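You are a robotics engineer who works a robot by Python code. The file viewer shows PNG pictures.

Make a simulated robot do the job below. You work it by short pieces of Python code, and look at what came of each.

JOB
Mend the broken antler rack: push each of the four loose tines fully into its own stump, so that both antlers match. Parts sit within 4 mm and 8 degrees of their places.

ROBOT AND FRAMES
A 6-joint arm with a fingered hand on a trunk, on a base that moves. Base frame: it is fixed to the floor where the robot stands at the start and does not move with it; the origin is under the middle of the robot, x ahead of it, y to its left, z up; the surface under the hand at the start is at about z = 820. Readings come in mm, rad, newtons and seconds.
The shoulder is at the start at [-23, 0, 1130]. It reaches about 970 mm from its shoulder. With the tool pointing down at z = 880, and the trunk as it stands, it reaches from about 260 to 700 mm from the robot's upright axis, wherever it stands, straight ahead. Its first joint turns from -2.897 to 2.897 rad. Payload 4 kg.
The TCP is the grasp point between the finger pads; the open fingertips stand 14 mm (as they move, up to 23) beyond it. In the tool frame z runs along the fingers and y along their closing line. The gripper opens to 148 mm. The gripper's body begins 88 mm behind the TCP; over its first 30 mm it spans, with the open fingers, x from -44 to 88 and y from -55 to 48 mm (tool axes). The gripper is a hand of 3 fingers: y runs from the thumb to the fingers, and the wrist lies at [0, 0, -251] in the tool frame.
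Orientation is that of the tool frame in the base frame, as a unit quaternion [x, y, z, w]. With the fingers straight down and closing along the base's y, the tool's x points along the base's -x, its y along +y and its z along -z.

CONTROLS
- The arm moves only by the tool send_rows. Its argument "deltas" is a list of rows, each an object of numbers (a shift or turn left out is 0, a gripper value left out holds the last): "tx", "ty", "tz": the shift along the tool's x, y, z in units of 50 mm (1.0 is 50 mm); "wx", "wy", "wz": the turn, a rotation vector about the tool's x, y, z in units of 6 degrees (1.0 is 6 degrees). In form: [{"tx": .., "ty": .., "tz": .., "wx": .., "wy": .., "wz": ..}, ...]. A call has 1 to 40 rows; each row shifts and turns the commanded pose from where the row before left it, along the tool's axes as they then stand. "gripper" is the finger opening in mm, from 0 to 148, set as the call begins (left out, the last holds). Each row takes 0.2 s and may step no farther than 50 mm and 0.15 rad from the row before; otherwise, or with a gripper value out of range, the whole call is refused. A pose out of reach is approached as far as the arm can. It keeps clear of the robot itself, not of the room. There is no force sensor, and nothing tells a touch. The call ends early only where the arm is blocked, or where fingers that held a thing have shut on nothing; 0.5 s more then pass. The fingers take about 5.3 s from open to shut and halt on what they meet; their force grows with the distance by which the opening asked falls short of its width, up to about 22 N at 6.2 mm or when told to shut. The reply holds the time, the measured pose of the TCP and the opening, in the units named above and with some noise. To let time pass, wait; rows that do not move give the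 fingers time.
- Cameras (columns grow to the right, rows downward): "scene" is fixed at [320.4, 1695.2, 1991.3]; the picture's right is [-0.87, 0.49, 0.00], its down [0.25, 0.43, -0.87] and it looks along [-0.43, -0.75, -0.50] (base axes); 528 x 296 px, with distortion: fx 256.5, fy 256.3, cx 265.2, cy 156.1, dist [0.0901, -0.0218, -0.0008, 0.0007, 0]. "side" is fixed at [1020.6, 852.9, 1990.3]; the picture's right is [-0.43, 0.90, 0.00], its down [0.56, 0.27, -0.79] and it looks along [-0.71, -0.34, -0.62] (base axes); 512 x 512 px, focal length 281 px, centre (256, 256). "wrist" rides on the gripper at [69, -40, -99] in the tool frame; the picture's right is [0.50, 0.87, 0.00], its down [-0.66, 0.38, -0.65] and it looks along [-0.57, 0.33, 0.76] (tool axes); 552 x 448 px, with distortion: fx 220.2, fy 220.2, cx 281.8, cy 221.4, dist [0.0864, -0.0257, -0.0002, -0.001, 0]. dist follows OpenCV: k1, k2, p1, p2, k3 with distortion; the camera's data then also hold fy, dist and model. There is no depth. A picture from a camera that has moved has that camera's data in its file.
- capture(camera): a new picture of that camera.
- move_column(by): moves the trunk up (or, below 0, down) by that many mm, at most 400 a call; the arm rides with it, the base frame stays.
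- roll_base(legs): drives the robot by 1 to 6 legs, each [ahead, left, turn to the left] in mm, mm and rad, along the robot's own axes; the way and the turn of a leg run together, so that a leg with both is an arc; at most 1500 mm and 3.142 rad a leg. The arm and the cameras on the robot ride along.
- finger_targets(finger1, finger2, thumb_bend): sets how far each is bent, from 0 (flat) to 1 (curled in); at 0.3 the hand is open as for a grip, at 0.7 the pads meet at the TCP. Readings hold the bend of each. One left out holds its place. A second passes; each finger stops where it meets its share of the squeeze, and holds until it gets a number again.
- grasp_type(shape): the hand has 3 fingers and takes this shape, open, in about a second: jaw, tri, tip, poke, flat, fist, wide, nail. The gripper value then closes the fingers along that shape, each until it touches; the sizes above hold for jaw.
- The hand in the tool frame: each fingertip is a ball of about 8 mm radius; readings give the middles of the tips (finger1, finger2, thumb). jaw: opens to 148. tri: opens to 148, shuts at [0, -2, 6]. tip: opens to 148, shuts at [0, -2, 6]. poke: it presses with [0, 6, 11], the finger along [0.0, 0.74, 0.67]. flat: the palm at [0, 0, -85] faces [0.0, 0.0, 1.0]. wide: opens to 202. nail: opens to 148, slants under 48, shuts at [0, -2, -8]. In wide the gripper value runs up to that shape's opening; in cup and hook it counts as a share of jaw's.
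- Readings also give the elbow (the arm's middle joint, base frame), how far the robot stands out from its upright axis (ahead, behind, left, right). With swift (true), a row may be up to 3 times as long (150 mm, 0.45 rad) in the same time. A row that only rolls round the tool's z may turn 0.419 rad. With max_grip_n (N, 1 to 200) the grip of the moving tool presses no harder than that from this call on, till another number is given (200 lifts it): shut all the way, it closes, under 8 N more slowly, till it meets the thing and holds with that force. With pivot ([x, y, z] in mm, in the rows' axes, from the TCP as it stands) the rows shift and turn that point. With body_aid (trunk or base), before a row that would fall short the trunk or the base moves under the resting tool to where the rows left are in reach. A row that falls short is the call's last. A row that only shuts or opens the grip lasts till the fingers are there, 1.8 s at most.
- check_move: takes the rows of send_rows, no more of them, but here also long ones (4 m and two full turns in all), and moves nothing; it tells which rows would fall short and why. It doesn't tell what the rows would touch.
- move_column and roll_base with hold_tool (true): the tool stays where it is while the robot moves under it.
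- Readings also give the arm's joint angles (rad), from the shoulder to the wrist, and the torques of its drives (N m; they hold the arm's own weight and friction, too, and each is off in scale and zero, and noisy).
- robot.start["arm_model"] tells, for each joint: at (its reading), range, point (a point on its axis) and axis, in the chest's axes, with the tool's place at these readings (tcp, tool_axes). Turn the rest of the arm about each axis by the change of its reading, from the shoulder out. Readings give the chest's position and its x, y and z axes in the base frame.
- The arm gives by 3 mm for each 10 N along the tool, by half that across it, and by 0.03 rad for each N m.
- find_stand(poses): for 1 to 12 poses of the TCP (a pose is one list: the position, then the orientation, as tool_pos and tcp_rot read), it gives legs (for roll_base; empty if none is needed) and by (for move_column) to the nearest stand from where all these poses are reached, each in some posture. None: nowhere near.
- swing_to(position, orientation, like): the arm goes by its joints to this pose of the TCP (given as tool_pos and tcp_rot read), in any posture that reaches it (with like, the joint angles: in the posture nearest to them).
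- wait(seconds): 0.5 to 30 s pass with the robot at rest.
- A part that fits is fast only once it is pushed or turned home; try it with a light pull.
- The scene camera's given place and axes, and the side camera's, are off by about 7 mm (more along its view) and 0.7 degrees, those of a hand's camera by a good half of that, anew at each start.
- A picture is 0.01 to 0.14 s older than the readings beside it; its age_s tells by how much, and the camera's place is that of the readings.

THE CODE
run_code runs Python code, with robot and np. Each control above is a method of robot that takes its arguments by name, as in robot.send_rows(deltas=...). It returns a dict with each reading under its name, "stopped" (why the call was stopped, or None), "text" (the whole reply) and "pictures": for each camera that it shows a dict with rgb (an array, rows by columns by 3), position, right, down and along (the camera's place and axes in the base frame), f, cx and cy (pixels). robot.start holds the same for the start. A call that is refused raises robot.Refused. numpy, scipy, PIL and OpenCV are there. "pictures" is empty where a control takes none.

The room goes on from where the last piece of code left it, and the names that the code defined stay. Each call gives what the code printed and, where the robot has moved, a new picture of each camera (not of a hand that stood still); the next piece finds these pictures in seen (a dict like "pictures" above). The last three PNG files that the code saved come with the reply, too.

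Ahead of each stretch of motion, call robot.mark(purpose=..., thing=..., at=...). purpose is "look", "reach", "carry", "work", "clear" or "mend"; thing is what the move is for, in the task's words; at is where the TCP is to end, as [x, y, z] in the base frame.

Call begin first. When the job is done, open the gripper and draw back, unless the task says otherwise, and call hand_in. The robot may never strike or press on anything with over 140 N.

Request:
begin()

```text
The code runs in /workdir/runs/start0.
time_s: 0.0
tool_pos: [396.5, 105.9, 1251.5]
tcp_rot: [-0.001, 1.0, 0.0, 0.001]
opening: 147.9
shape: jaw
bend: [0.3, 0.3, 0.3]
fingertips: [[70.8, 41.1, 6.0], [-71.0, 41.7, 6.2], [0.5, -82.3, 6.4]]
joint angles: [-0.283, 0.005, 0.0, 1.536, -0.035, 1.477, -1.288]
joint torques: [0.7, -11.69, -0.24, -8.05, -0.15, 0.09, -0.02]
elbow: [66.5, 10.7, 1496.9]
trunk travel left (down, up): [-279.0, 37.0]
robot x, y, heading: [-0.5, -0.1, 0.002]
stands out: [480.0, 274.0, 337.0, 260.0]
chest position: [-52.1, -0.3, 1134.0]
chest axes: [[0.9919, 0.0, -0.1273], [0.0, 1.0, 0.0], [0.1273, 0.0, 0.9919]]
at 0 s; pictures: scene, wrist, side
```

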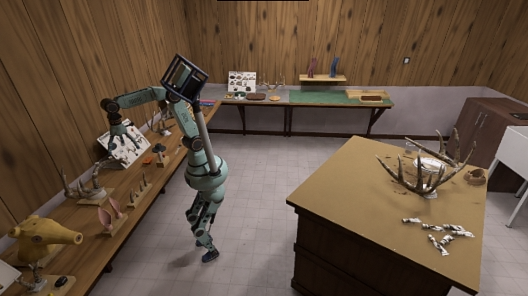

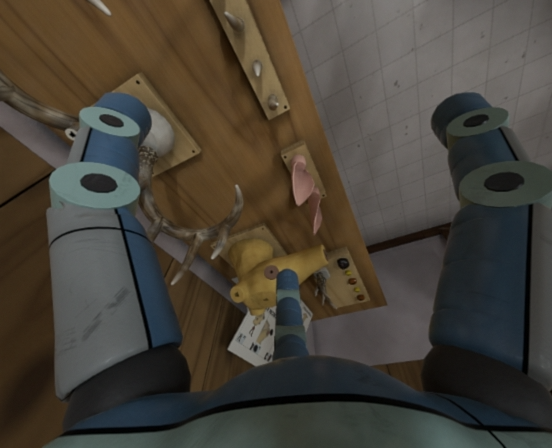

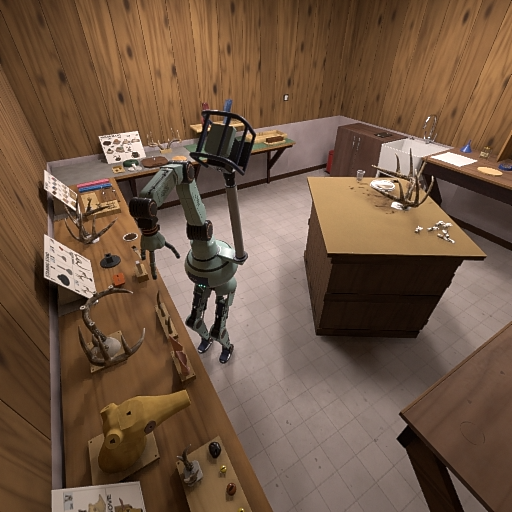

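```python
import numpy as np, cv2, json
from PIL import Image
print(robot.start.keys())
for k,v in robot.start.items():
    if k not in ('pictures',): print(k, v)
P=robot.start['pictures']
for k,v in P.items():
    print(k,{a:(b if a!='rgb' else b.shape) for a,b in v.items()})
def crop(p,box,s,name):
    im=Image.fromarray(p['rgb'] if isinstance(p,dict) else p).crop(box)
    im=im.resize((int(im.width*s),int(im.height*s)),Image.BICUBIC); im.save(name)
crop(P['scene'],(340,110,528,290),6,'a.png')
crop(P['side'],(340,130,490,270),7,'b.png')
crop(P['side'],(0,0,512,512),2,'c.png')
```

```text
dict_keys(['stopped', 'text', 'time_s', 'tool_pos', 'tcp_rot', 'opening', 'shape', 'bend', 'fingertips', 'joint angles', 'joint torques', 'elbow', 'trunk travel left (down, up)', 'robot x, y, heading', 'stands out', 'chest position', 'chest axes', 'pictures', 'arm_model'])
stopped None
text time_s: 0.0
tool_pos: [396.5, 105.9, 1251.5]
tcp_rot: [-0.001, 1.0, 0.0, 0.001]
opening: 147.9
shape: jaw
bend: [0.3, 0.3, 0.3]
fingertips: [[70.8, 41.1, 6.0], [-71.0, 41.7, 6.2], [0.5, -82.3, 6.4]]
joint angles: [-0.283, 0.005, 0.0, 1.536, -0.035, 1.477, -1.288]
joint torques: [0.7, -11.69, -0.24, -8.05, -0.15, 0.09, -0.02]
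elbow: [66.5, 10.7, 1496.9]
trunk travel left (down, up): [-279.0, 37.0]
robot x, y, heading: [-0.5, -0.1, 0.002]
stands out: [480.0, 274.0, 337.0, 260.0]
chest position: [-52.1, -0.3, 1134.0]
chest axes: [[0.9919, 0.0, -0.1273], [0.0, 1.0, 0.0], [0.1273, 0.0, 0.9919]]
time_s 0.0
tool_pos [396.5, 105.9, 1251.5]
tcp_rot [-0.001, 1.0, 0.0, 0.001]
opening 147.9
shape jaw
bend [0.3, 0.3, 0.3]
fingertips [[70.8, 41.1, 6.0], [-71.0, 41.7, 6.2], [0.5, -82.3, 6.4]]
joint angles [-0.283, 0.005, 0.0, 1.536, -0.035, 1.477, -1.288]
joint torques [0.7, -11.69, -0.24, -8.05, -0.15, 0.09, -0.02]
elbow [66.5, 10.7, 1496.9]
trunk travel left (down, up) [-279.0, 37.0]
robot x, y, heading [-0.5, -0.1, 0.002]
stands out [480.0, 274.0, 337.0, 260.0]
chest position [-52.1, -0.3, 1134.0]
chest axes [[0.9919, 0.0, -0.1273], [0.0, 1.0, 0.0], [0.1273, 0.0, 0.9919]]
arm_model {'at': [-0.28222, 0.00559, 0.0, 1.53589, -0.0356, 1.47725, -1.28753], 'range': [[-2.86234, 2.86234], [-1.46608, 2.05949], [0.0, 0.0], [0.03491, 2.56563], [-2.86234, 2.86234], [-2.00713, 2.00713], [-3.00197, 3.00197]], 'point': [[30.0, 0.0, -167.5], [30.0, 0.0, 0.0], [30.6, 0.2, 112.3], [68.5, 11.2, 374.2], [173.6, 41.6, 415.4], [399.2, 107.1, 422.3], [408.2, 107.1, 352.9]], 'axis': [[0.0, 0.0, -1.0], [-0.2785, 0.9604, 0.0], [0.0, 0.0, 0.0], [-0.2785, 0.9604, 0.0], [0.96, 0.2784, 0.0294], [-0.2773, 0.9601, -0.0356], [0.1276, 0.0001, -0.9918]], 'slides': [False, False, False, False, False, False, False], 'tcp': [431.2, 107.1, 173.7], 'tool_axes': [[-0.9918, -0.0001, -0.1276], [-0.0001, 1.0, 0.0001], [0.1276, 0.0001, -0.9918]]}
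scene {'position': array([ 320.4, 1695.2, 1991.3]), 'right': array([-0.8695,  0.4939,  0.    ]), 'down': array([ 0.2467,  0.4343, -0.8663]), 'along': array([-0.4278, -0.7533, -0.4995]), 'f': 256.5, 'cx': 265.2, 'cy': 156.1, 'fy': 256.3, 'dist': array([ 0.0901, -0.0218, -0.0008,  0.0007,  0.    ]), 'model': 'radial', 'age_s': 0.099, 'rgb': (296, 528, 3)}
wrist {'position': array([ 329.5,   66.7, 1350.3]), 'right': array([-0.5012,  0.8654, -0.0017]), 'down': array([0.6547, 0.3804, 0.6532]), 'along': array([ 0.5658,  0.3263, -0.7572]), 'f': 220.2, 'cx': 281.8, 'cy': 221.4, 'fy': 220.2, 'dist': array([ 0.0864, -0.0257, -0.0002, -0.001 ,  0.    ]), 'model': 'radial', 'age_s': 0.025, 'rgb': (448, 552, 3)}
side {'position': array([1020.6,  852.9, 1990.3]), 'right': array([-0.4315,  0.9021,  0.    ]), 'down': array([ 0.5586,  0.2672, -0.7852]), 'along': array([-0.7084, -0.3388, -0.6192]), 'f': 280.7, 'cx': 256.0, 'cy': 256.0, 'age_s': 0.112, 'rgb': (512, 512, 3)}
at 0 s; pictures: a.png, b.png, c.png
```

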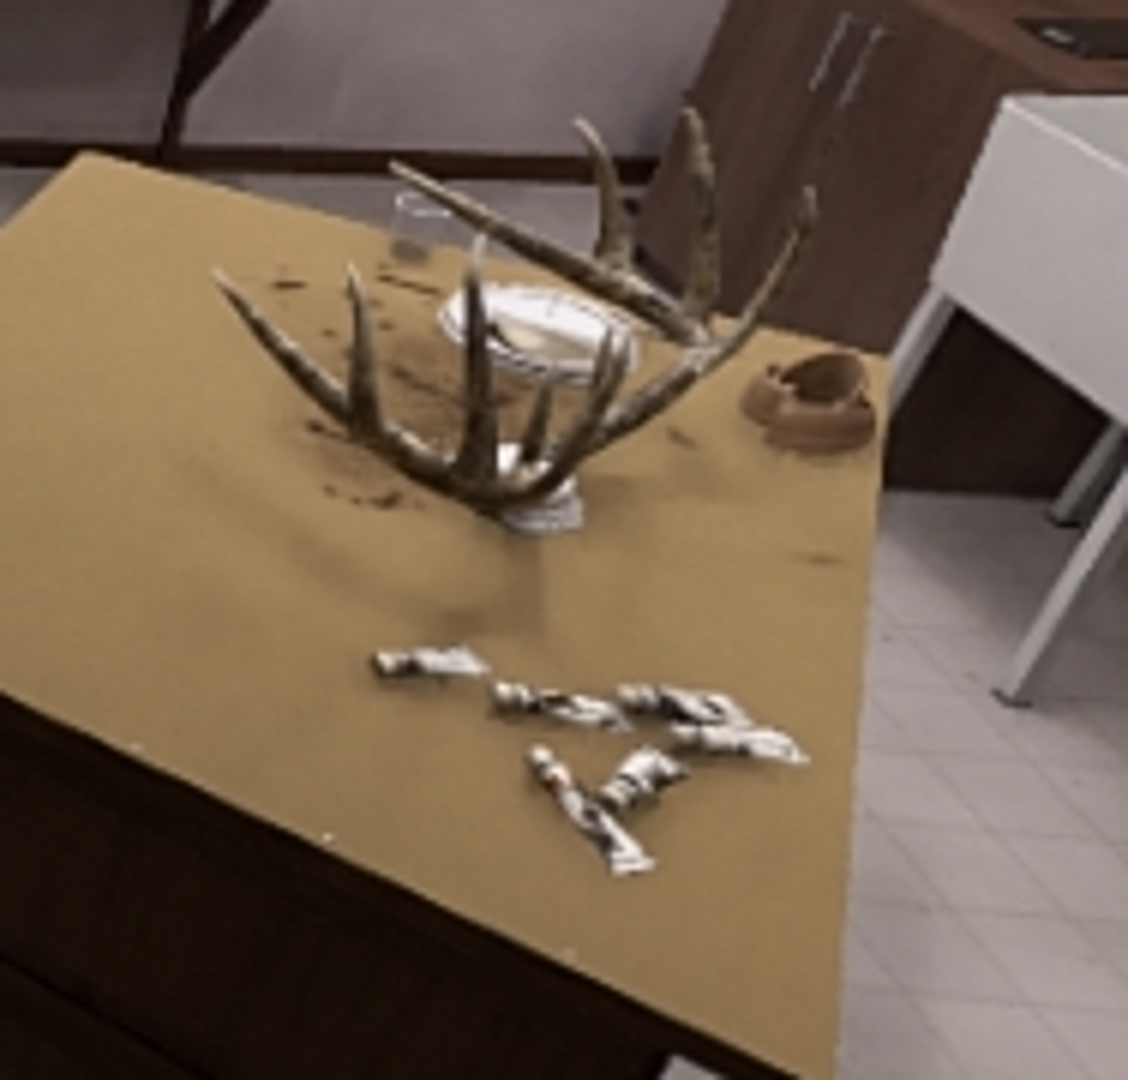

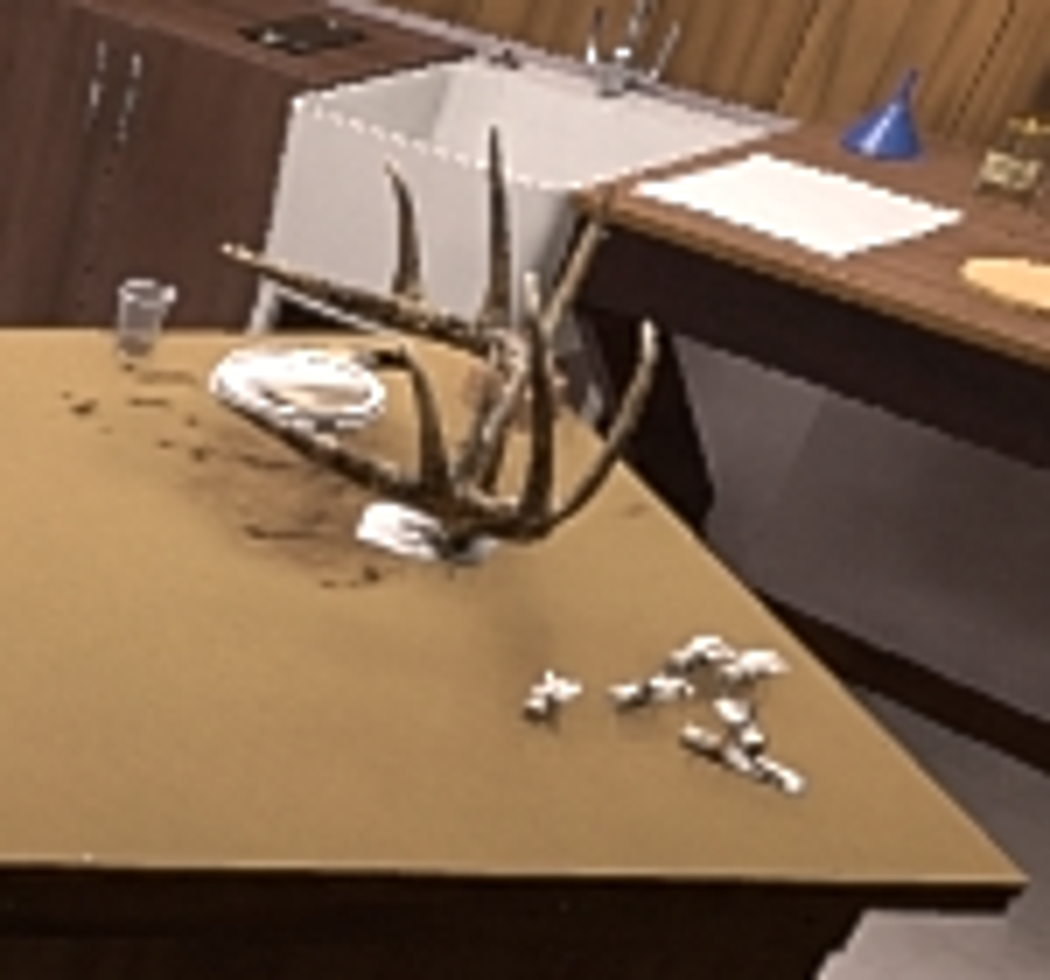

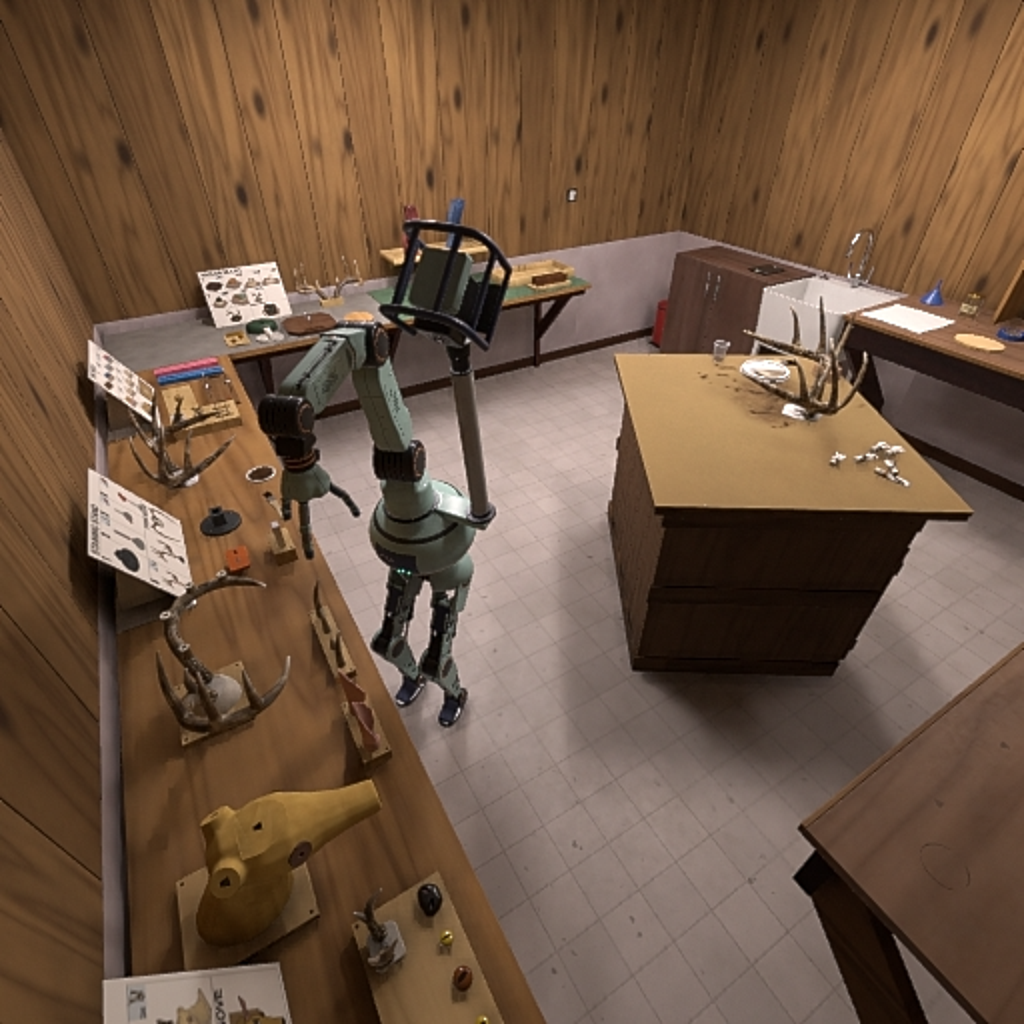

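```python
def avgcap(cam,n=6):
    ps=[robot.capture(camera=cam)['pictures'][cam] for _ in range(n)]
    p=dict(ps[-1]); p['rgbf']=np.mean([q['rgb'].astype(float) for q in ps],0); p['rgb']=p['rgbf'].round().astype(np.uint8)
    for k in ('position','right','down','along'): p[k]=np.mean([q[k] for q in ps],0)
    return p
S0=avgcap('side');C0=avgcap('scene');W0=avgcap('wrist')
crop(S0,(60,230,210,400),7,'a.png')
crop(C0,(40,130,190,250),8,'b.png')
crop(W0,(0,0,380,320),3,'c.png')
```

```text
at 0 s; pictures: a.png, b.png, c.png
```

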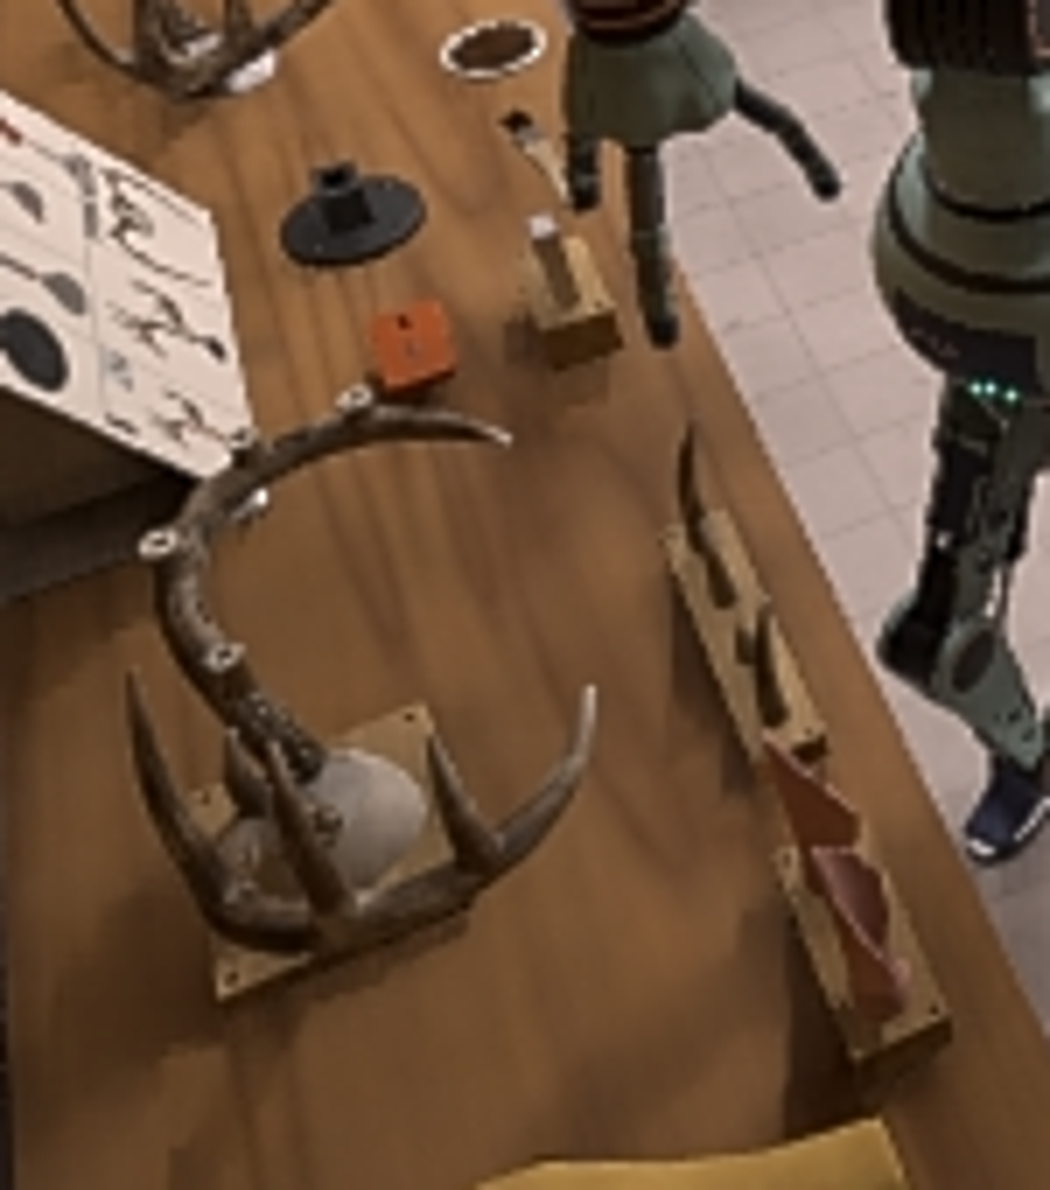

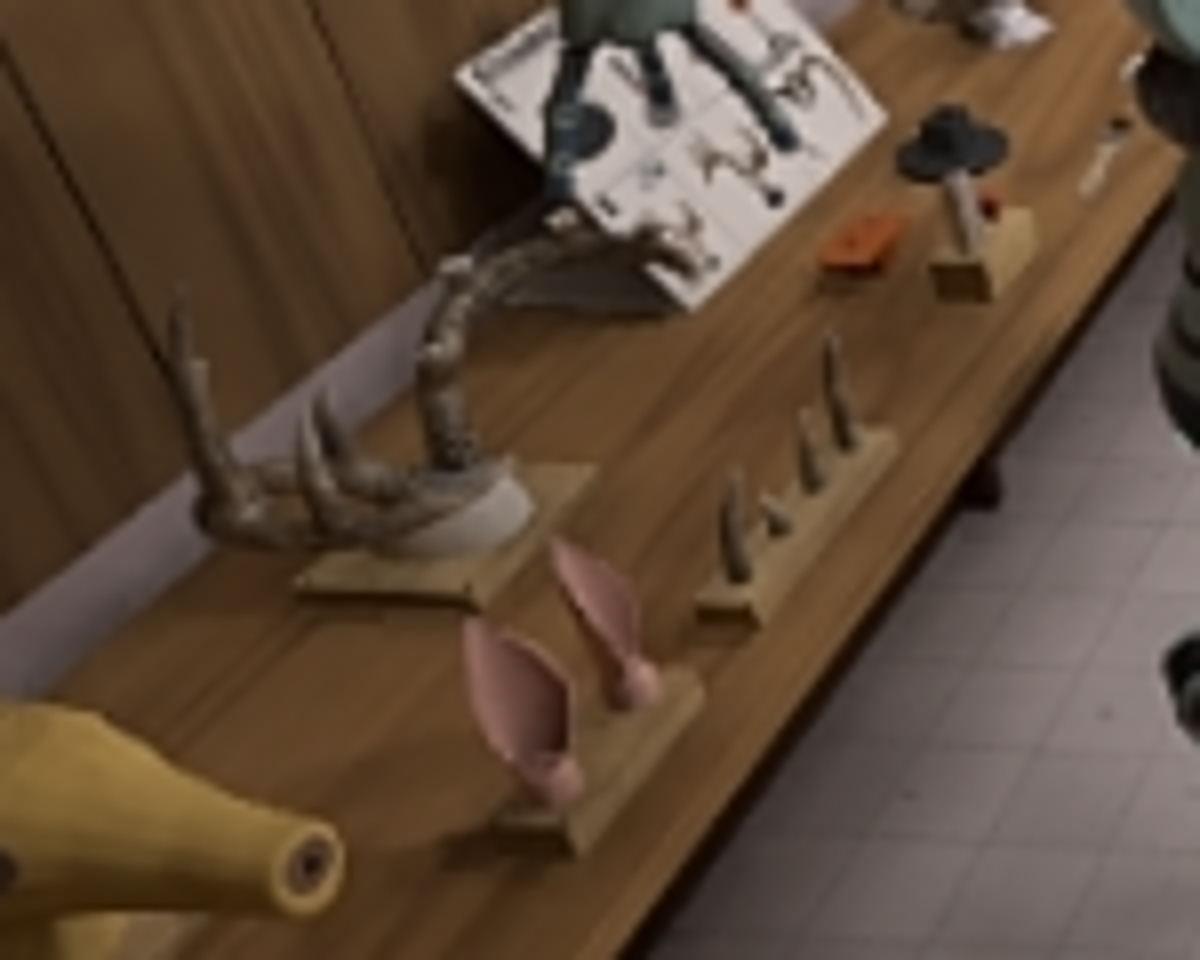

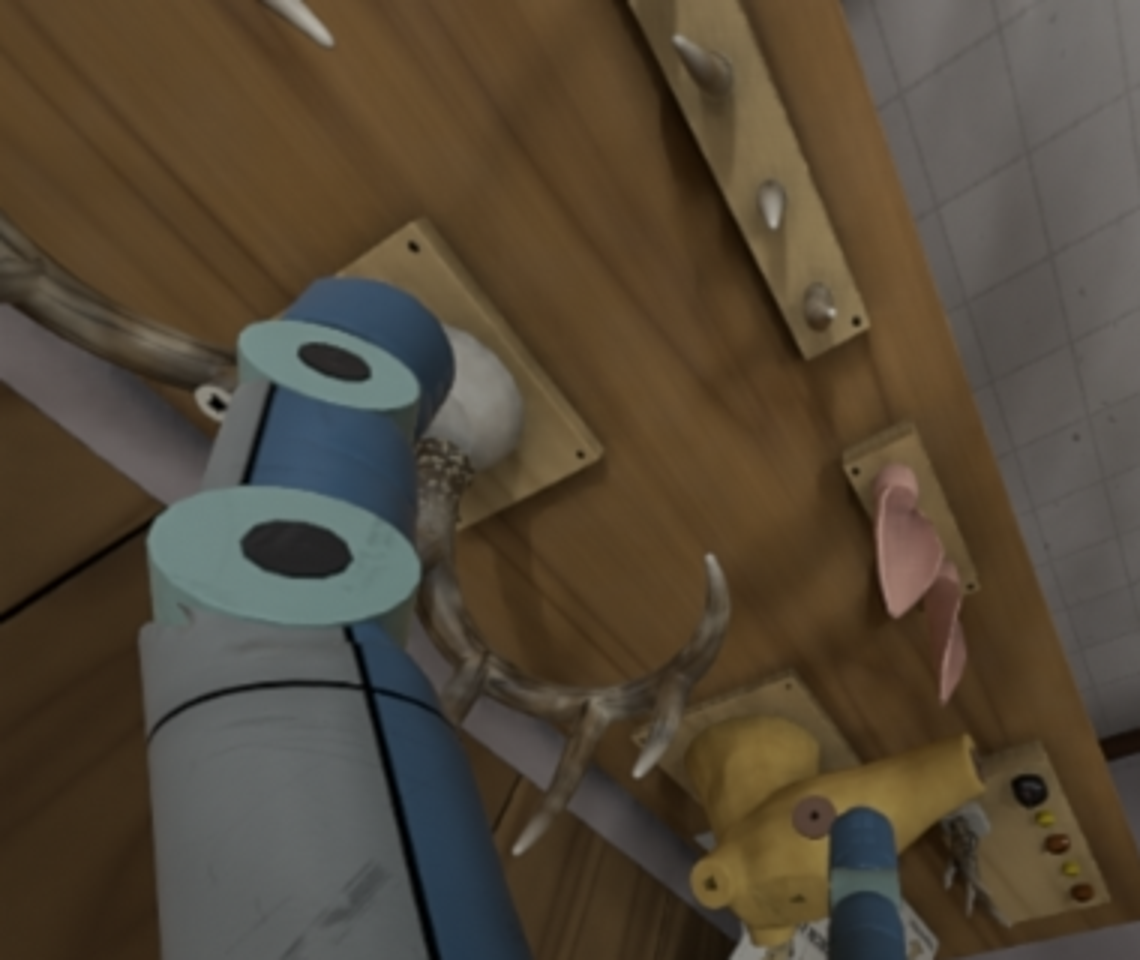

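```python
from scipy.spatial.transform import Rotation as Rot
from scipy.optimize import least_squares
np.set_printoptions(precision=2,suppress=True,linewidth=160)
def Kd(p):
    K=np.array([[p['f'],0,p['cx']],[0,p.get('fy',p['f']),p['cy']],[0,0,1.]]); d=np.array(p.get('dist',np.zeros(5)),float); return K,d
def Rc(p):
    M=np.array([p['right'],p['down'],p['along']]); u,s,vt=np.linalg.svd(M); return u@vt
def ray(p,uv):
    K,d=Kd(p); n=cv2.undistortPointsIter(np.array([[uv]],float),K,d,None,None,(3,50,1e-9))[0,0]
    v=Rc(p).T@np.array([n[0],n[1],1]); return np.array(p['position'],float),v/np.linalg.norm(v)
def proj(p,X):
    K,d=Kd(p); X=np.atleast_2d(X).astype(float); Y=(X-p['position'])@Rc(p).T
    return cv2.projectPoints(Y,np.zeros(3),np.zeros(3),K,d)[0][:,0].squeeze()
def tri(obs):
    A=np.zeros((3,3));b=np.zeros(3)
    for p,uv in obs:
        o,v=ray(p,uv);M=np.eye(3)-np.outer(v,v);A+=M;b+=M@o
    X=np.linalg.solve(A,b)
    r=least_squares(lambda X:np.concatenate([proj(p,X)-uv for p,uv in obs]),X)
    return r.x,r.fun
def onz(p,uv,z):
    o,v=ray(p,uv);return o+v*(z-o[2])/v[2]
def un(box,s,u,v): return np.array([box[0]+(u+.5)/s-.5,box[1]+(v+.5)/s-.5])
sd=lambda u,v:(S0,un((60,230),7,u,v)); sc=lambda u,v:(C0,un((40,130),8,u,v)); wr=lambda u,v:(W0,un((0,0),3,u,v))
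pts={'stA':[sd(222,657),sc(437,352),wr(216,402)],'stB':[sd(158,545),sc(455,265)],'stC':[sd(243,437),sc(565,217)],'stD':[sd(352,398),sc(645,235)],
'beamtip':[sd(508,438),wr(330,43)],'goodtip':[sd(590,688),sc(510,458),wr(710,556)],
't1base':[sd(773,718),sc(740,575),wr(819,303)],'t1tip':[sd(765,605),sc(737,468),wr(829,315)],
't2base':[sd(748,655),sc(780,528),wr(770,197)],'t2tip':[sc(764,494),wr(773,226)],
't3base':[sd(722,598),sc(815,485),wr(714,75)],'t3tip':[sc(806,408),wr(676,38)],
't4base':[sd(697,540),sc(848,445)],'t4tip':[sd(692,425),sc(830,330)],
'plateSW':[sd(411,717),wr(413,246)],'plateNW':[sc(468,588),wr(580,454)],'plateNE':[sd(232,977),sc(305,583)],
'g2tip':[sd(132,668),sc(180,290)],'g3tip':[sd(272,742),sc(200,362),wr(517,851)],'g4tip':[sd(433,735),sc(308,415),wr(638,774)],'g1tip':[sd(232,730),sc(322,390)]}
X0={}
for k,o in pts.items():
    X0[k],r=tri(o);print(k,X0[k],r)
```

```text
stA [ 610.2  -150.36  985.42] [ 1.61 -2.06 -3.42  3.63 -0.35 -0.24]
stB [ 576.01 -252.72 1007.88] [-0.37 -2.19 -0.76  3.2 ]
stC [ 489.63 -268.06 1023.4 ] [-0.36 -2.2  -0.72  3.19]
stD [ 429.77 -232.41 1016.94] [-0.2  -1.27 -0.41  1.8 ]
beamtip [ 418.38  -93.04 1017.85] [ 0.38  0.15 -0.08  0.03]
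goodtip [ 544.75   99.29 1019.14] [ 0.56 -2.4  -1.44  3.15 -0.31 -0.03]
t1base [432.97 105.47 860.47] [-0.26 -2.49 -2.1   3.13  0.15 -0.29]
t1tip [413.97 104.92 959.98] [-0.61 -2.57 -2.39  3.38  0.29 -0.33]
t2base [399.44  54.68 861.17] [-0.45 -2.15 -2.25  2.9   0.27 -0.33]
t2tip [400.02  62.87 925.53] [-2.65  0.21  0.41 -0.52]
t3base [367.93   6.96 863.24] [-0.14 -1.88 -2.4   2.72  0.19 -0.3 ]
t3tip [358.14   0.48 955.34] [-3.09  0.6   0.36 -0.45]
t4base [324.55 -58.63 850.39] [-0.32 -1.8  -0.59  2.33]
t4tip [315.42 -36.43 979.  ] [-0.39 -2.31 -0.72  3.05]
plateSW [ 543.37 -129.04  840.76] [-0.33 -0.13  0.13 -0.05]
plateNW [605.57   0.34 874.05] [-0.75 -0.32  0.19 -0.26]
plateNE [726.98 -91.75 834.98] [-0.5  -2.35 -0.94  3.23]
g2tip [ 705.02  -33.09 1146.92] [-0.38 -2.11 -0.79  3.17]
g3tip [ 697.88   69.28 1135.72] [ 1.85 -2.38 -2.46  4.17 -0.84  0.01]
g4tip [ 645.12  110.93 1102.72] [ 1.1  -2.55 -2.26  3.33 -0.47 -0.15]
g1tip [ 661.86  -76.4  1016.1 ] [-0.4  -2.12 -0.79  3.04]
at 0 s; pictures: none, as the robot has not moved
```

```python
def zoom(p,box,s,gain=1.0,gamma=1.0):
    a=p['rgbf'] if 'rgbf' in p else p['rgb'].astype(float)
    x0,y0,x1,y1=box
    M=np.array([[s,0,-x0*s+(s-1)/2],[0,s,-y0*s+(s-1)/2]],float)
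    b=cv2.warpAffine(a.astype(np.float32),M,(int((x1-x0)*s),int((y1-y0)*s)),flags=cv2.INTER_CUBIC)
    return (255*np.clip(b*gain/255,0,1)**gamma).astype(np.uint8)
def save(a,n): Image.fromarray(a).save(n)
save(np.hstack([zoom(W0,(55,115,95,155),14,1.5),zoom(W0,(250,50,290,90),14,1.5)]),'a.png')
save(zoom(W0,(200,0,310,130),8,1.6),'b.png')
save(zoom(W0,(120,140,270,300),7,1.8),'c.png')
rs=[robot.capture(camera='wrist') for _ in range(8)]
print(rs[0].keys())
for r in rs: print(r.get('time_s'),r.get('tool_pos'),r.get('tcp_rot'),r['pictures']['wrist']['position'],r['pictures']['wrist']['along'].tolist(),r.get('joint angles'),r.get('joint torques'))
```

```text
dict_keys(['stopped', 'text', 'taken', 'pictures'])
None None None [ 329.5   66.7 1350.3] [0.5658, 0.3263, -0.7572] None None
None None None [ 329.5   66.7 1350.3] [0.5658, 0.3263, -0.7572] None None
None None None [ 329.5   66.7 1350.3] [0.5658, 0.3263, -0.7572] None None
None None None [ 329.5   66.7 1350.3] [0.5658, 0.3263, -0.7572] None None
None None None [ 329.5   66.7 1350.3] [0.5658, 0.3263, -0.7572] None None
None None None [ 329.5   66.7 1350.3] [0.5658, 0.3263, -0.7572] None None
None None None [ 329.5   66.7 1350.3] [0.5658, 0.3263, -0.7572] None None
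None None None [ 329.5   66.7 1350.3] [0.5658, 0.3263, -0.7572] None None
at 0 s; pictures: a.png, b.png, c.png
```

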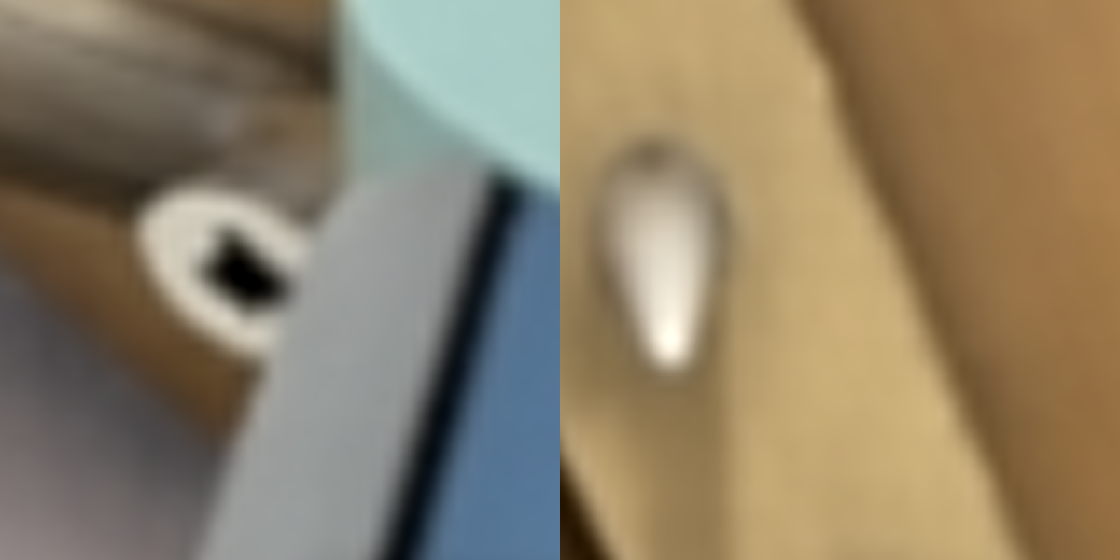

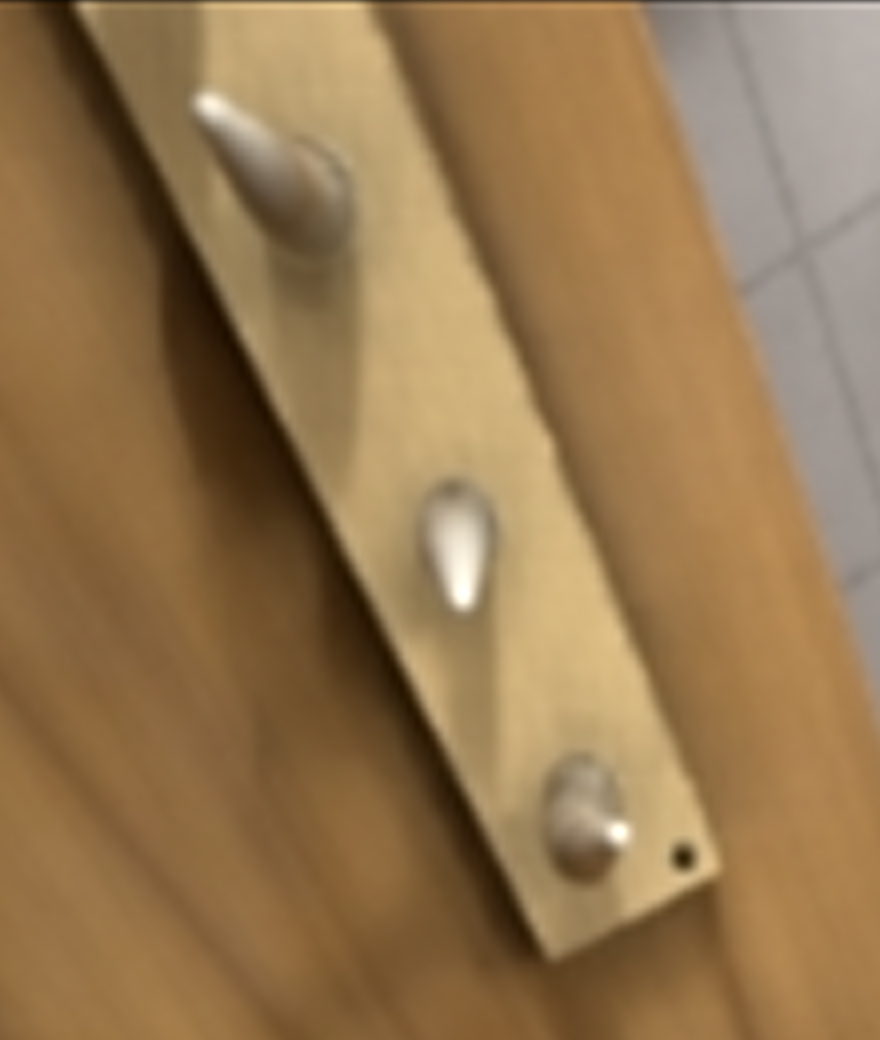

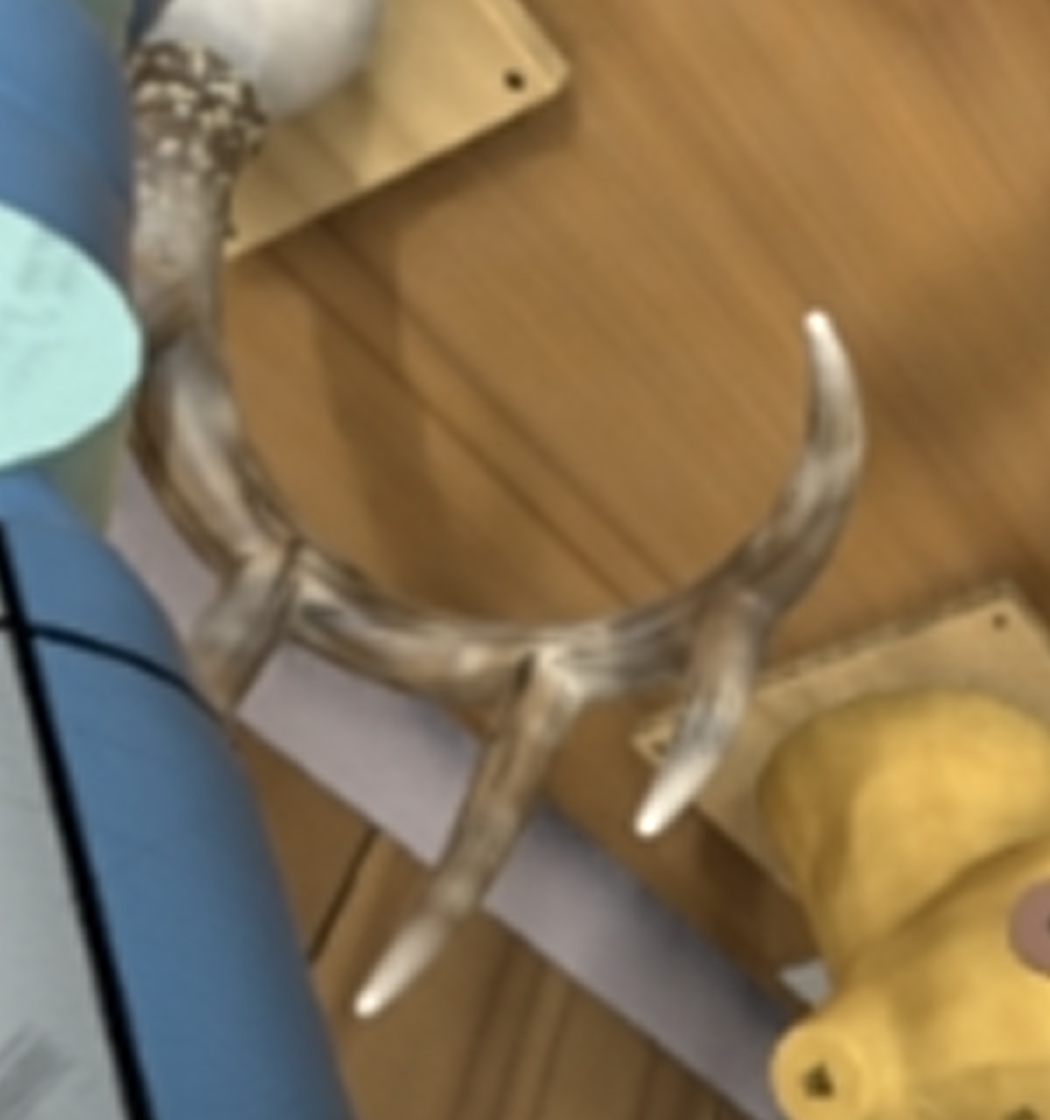

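```python
RD=np.diag([-1.,1,-1])
def Rz(d): return Rot.from_euler('z',d,degrees=True).as_matrix()
cmd={'p':np.array([397.5,106.5,1251.4]),'R':RD.copy()}
log=[]
def rows_for(poses,p=None,R=None):
    p=cmd['p'] if p is None else p; R=cmd['R'] if R is None else R; rows=[]
    for q,Q in poses:
        t=R.T@(q-p)/50; w=np.degrees(Rot.from_matrix(R.T@Q).as_rotvec())/6
        rows.append(dict(zip(('tx','ty','tz','wx','wy','wz'),[round(float(x),6) for x in (*t,*w)]))); p,R=q,Q
    return rows
def line(p1,R1=None,step=35,astep=0.13,n=None,p0=None,R0=None,ease=True):
    p0=cmd['p'] if p0 is None else p0; R0=cmd['R'] if R0 is None else R0; R1=R0 if R1 is None else R1
    p1=np.array(p1,float); rv=Rot.from_matrix(R1@R0.T).as_rotvec()
    m=max(1,int(np.ceil(max(np.linalg.norm(p1-p0)/step,np.linalg.norm(rv)/astep))))
    w=np.ones(n or m)
    if ease and len(w)>=3: w=np.r_[0.5,np.ones(len(w)-1),0.5]
    s=np.cumsum(w)/w.sum()
    return [(p0+(p1-p0)*u,Rot.from_rotvec(rv*u).as_matrix()@R0) for u in s]
def go(poses,**kw):
    global last
    r=robot.send_rows(deltas=rows_for(poses),**kw); last=r
    cmd['p'],cmd['R']=poses[-1][0].copy(),poses[-1][1].copy()
    rep(r); return r
def rep(r):
    Rm=Rot.from_quat(r['tcp_rot']).as_matrix()
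    log.append(dict(cp=cmd['p'].copy(),cR=cmd['R'].copy(),**{k:v for k,v in r.items() if k not in('pictures','text')}))
    print('t',r['time_s'],'stop',r['stopped'],'cmd',cmd['p'],'meas-cmd',np.array(r['tool_pos'])-cmd['p'],'rot',np.degrees(Rot.from_matrix(Rm@cmd['R'].T).as_rotvec()),'open',r['opening'])
    print('   tips',r['fingertips'],'q',r['joint angles'],'tau',r['joint torques'],'base',r['robot x, y, heading'])
V={'S0':S0,'C0':C0,'W0':W0}
def snap(name,cam='wrist',n=5):
    p=avgcap(cam,n); p['cp']=cmd['p'].copy(); p['cR']=cmd['R'].copy(); p['rd']=log[-1]; V[name]=p; return p
path=line([415,106,1130],step=22)
print(robot.check_move(deltas=rows_for(path+[(np.array([433,105,880.]),RD)]))['text'])
robot.mark(purpose='reach',thing='loose tine at the left end of the holder',at=[433,105,885])
go(path,gripper=60)
W1=snap('W1'); print(W1['position'])
save(zoom(W1,(0,0,552,448),2,1.5),'a.png')
```

```text
every row is in reach
fingertips at the last pose, as now bent (base frame): [[362.0, 147.0, 874.0], [504.0, 147.0, 874.0], [433.0, 24.0, 874.0]]
t 1.9 stop None cmd [ 415.  106. 1130.] meas-cmd [-0.6 -0.1 -0.6] rot [ 0.   -0.11  0.11] open 59.4
   tips [[30.4, 17.2, 5.4], [-30.3, 16.7, 4.2], [-0.6, -38.8, 4.8]] q [-0.258, 0.096, 0.0, 1.773, -0.035, 1.15, -1.3] tau [0.47, -13.63, 0.16, -7.26, -0.21, 0.04, -0.01] base [-0.5, -0.1, 0.002]
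[ 346.1   66.1 1229.2]
at 2 s; pictures: scene, wrist, side, a.png
```

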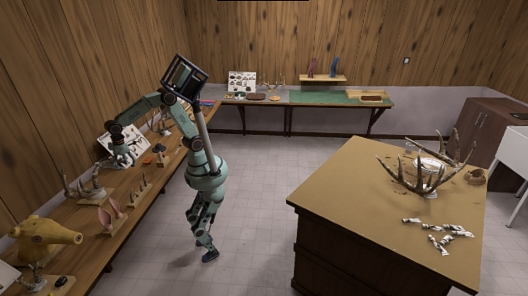

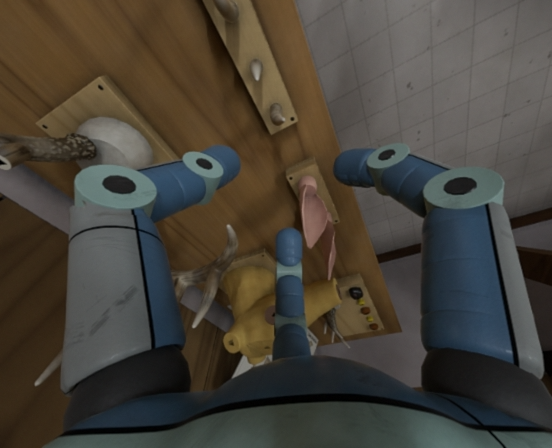

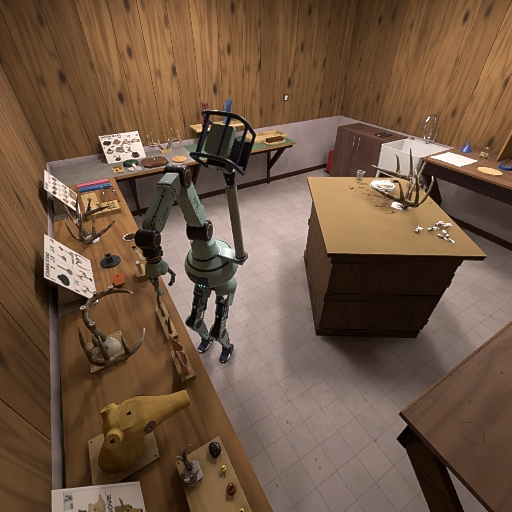

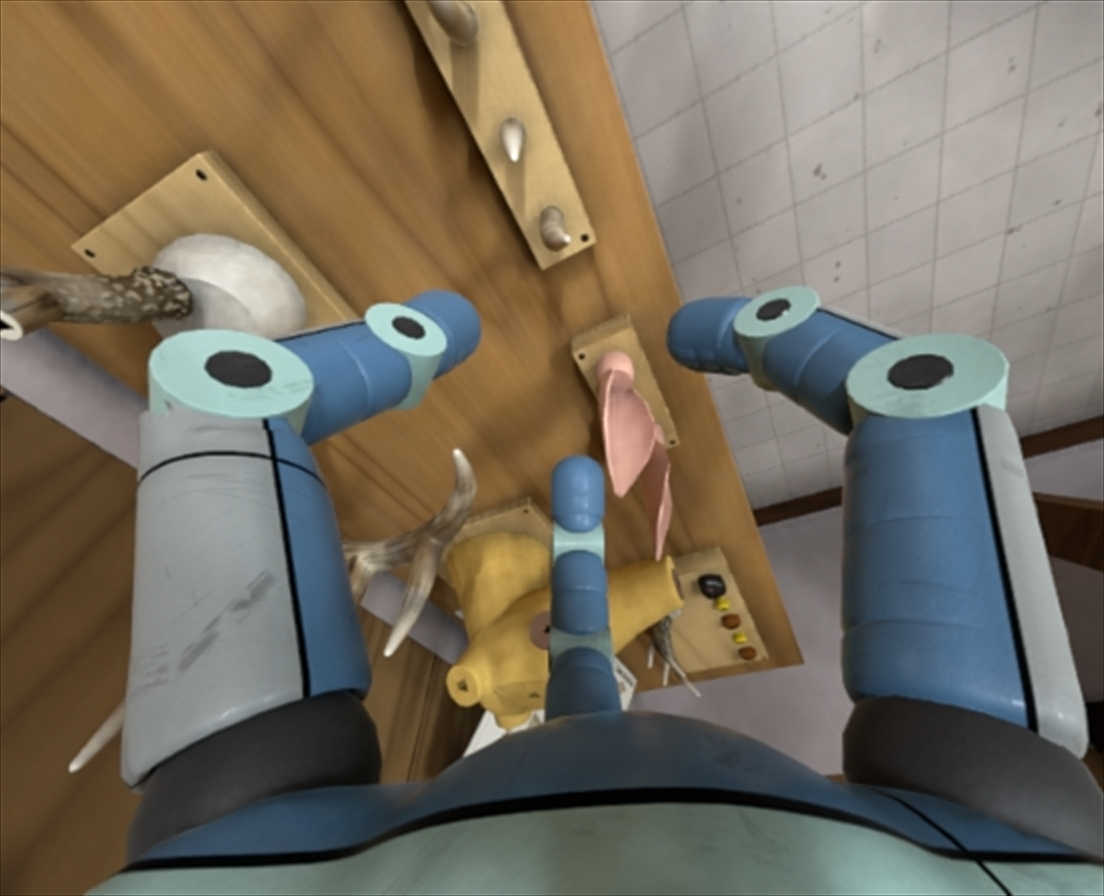

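```python
w1=lambda u,v:(W1,un((0,0),2,u,v))
for k,o in {'t1base':w1(554,226),'t1tip':w1(568,239),'t2base':w1(512,135),'t2tip':w1(514,158),'t3base':w1(459,24),'goodtip':w1(457,452),'g4tip':w1(388,652),'g3tip':w1(73,768),'plateSW':w1(202,175)}.items():
    ob=[x for x in pts[k] if x[0] is W0]+[o]
    print(k,*tri(ob),'|',*tri(pts[k]+[o]))
print('hscrew',*tri([wr(856,321),w1(585,237)]))
print('escrew',*tri([wr(855,470),w1(581,356)]))
save(np.hstack([zoom(W1,(255,90,305,140),11,1.5),zoom(W1,(232,45,282,95),11,1.5)]),'a.png')
```

```text
t1base [414.95  98.86 946.92] [ 0.21 -0.07 -0.15  0.05] | [433.99 107.37 863.56] [-0.2  -2.6  -2.37  2.99  0.71  1.19 -0.4  -1.2 ]
t1tip [408.43 103.61 982.58] [ 1.03 -0.41 -0.72  0.29] | [413.37 106.46 961.31] [-0.32 -2.73 -2.31  3.31  1.32  0.08 -0.82 -0.26]
t2base [-360766.38   58047.15 2443187.56] [-0.1   1.29  0.09 -1.28] | [400.62  56.74 863.31] [-0.36 -2.12 -2.49  2.88  0.94  1.32 -0.49 -1.27]
t2tip [396.07  64.18 953.28] [ 0.87  0.4  -0.61 -0.28] | [400.41  64.08 926.82] [-2.74  0.17  0.94  0.36 -0.37 -0.65]
t3base [376.86  -5.78 763.92] [-0.29  0.17  0.23 -0.13] | [369.65   8.53 862.89] [-0.11 -1.5  -2.64  2.96  0.73  1.68 -0.38 -1.47]
goodtip [ 543.89  100.92 1019.62] [ 0.73  0.16 -0.54 -0.12] | [ 544.33  100.74 1019.28] [ 0.88 -2.37 -1.36  3.24  0.56  0.2  -0.75 -0.13]
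g4tip [ 648.72  112.99 1099.84] [ 0.41  0.11 -0.3  -0.09] | [ 645.22  112.1  1101.71] [ 1.39 -2.26 -2.22  3.59  0.32 -0.36 -0.68  0.17]
g3tip [ 586.27   31.   1186.3 ] [-30.79 -20.15  18.56  11.72] | [ 660.78   22.19 1166.7 ] [ -1.82 -19.54   4.37  -6.28 -39.9   -3.34  26.78   3.27]
plateSW [ 554.3  -136.89  819.74] [ 0.13  1.1  -0.1  -0.86] | [ 544.62 -127.69  839.84] [-0.27  0.28  1.07  0.97 -0.73 -0.8 ]
hscrew [423.3  127.61 892.92] [ 0.2  -0.12 -0.15  0.09]
escrew [511.94 179.25 878.51] [ 0.12 -0.03 -0.1   0.02]
at 2 s; pictures: a.png
```

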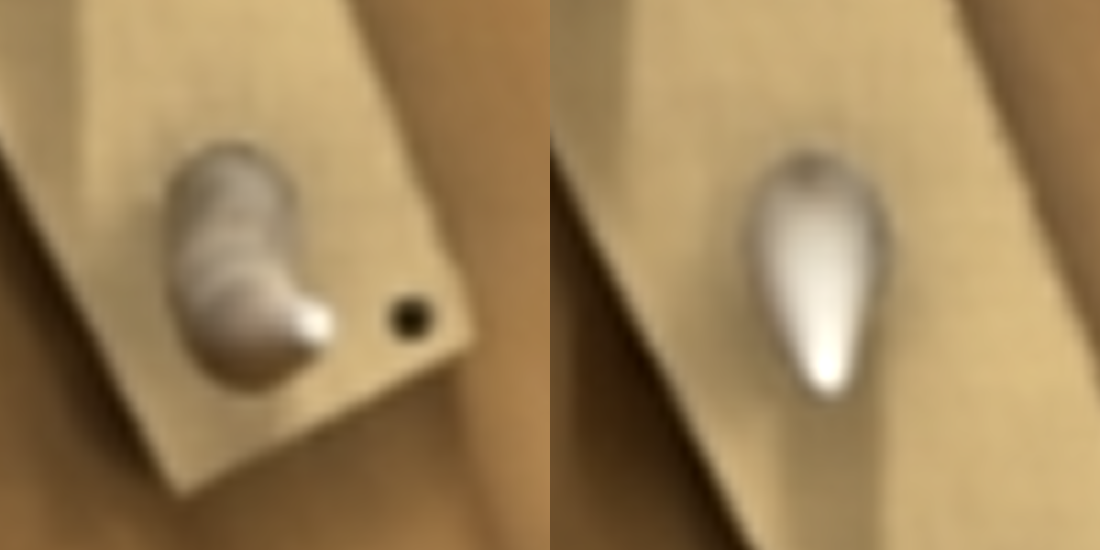

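```python
go(line([430,106,1015],step=22))
W2=snap('W2'); S2=snap('S2','side'); C2=snap('C2','scene'); print(W2['position'])
save(zoom(W2,(0,0,552,448),2,1.5),'a.png')
save(np.hstack([zoom(S2,(120,260,200,360),8,1.3),zoom(C2,(95,130,175,230),8,1.3)]),'b.png')
```

```text
t 3.8 stop None cmd [ 430.  106. 1015.] meas-cmd [1.5 1.3 0.4] rot [ 0.   -0.11  0.11] open 58.9
   tips [[33.5, 19.5, 6.7], [-32.8, 18.8, 6.3], [0.7, -37.9, 6.1]] q [-0.241, 0.269, 0.0, 1.885, -0.04, 0.864, -1.306] tau [0.25, -15.75, 0.2, -6.43, -0.22, 0.0, 0.02] base [-0.5, -0.1, 0.002]
[ 362.5   66.9 1113.5]
at 4 s; pictures: scene, wrist, side, a.png, b.png
```

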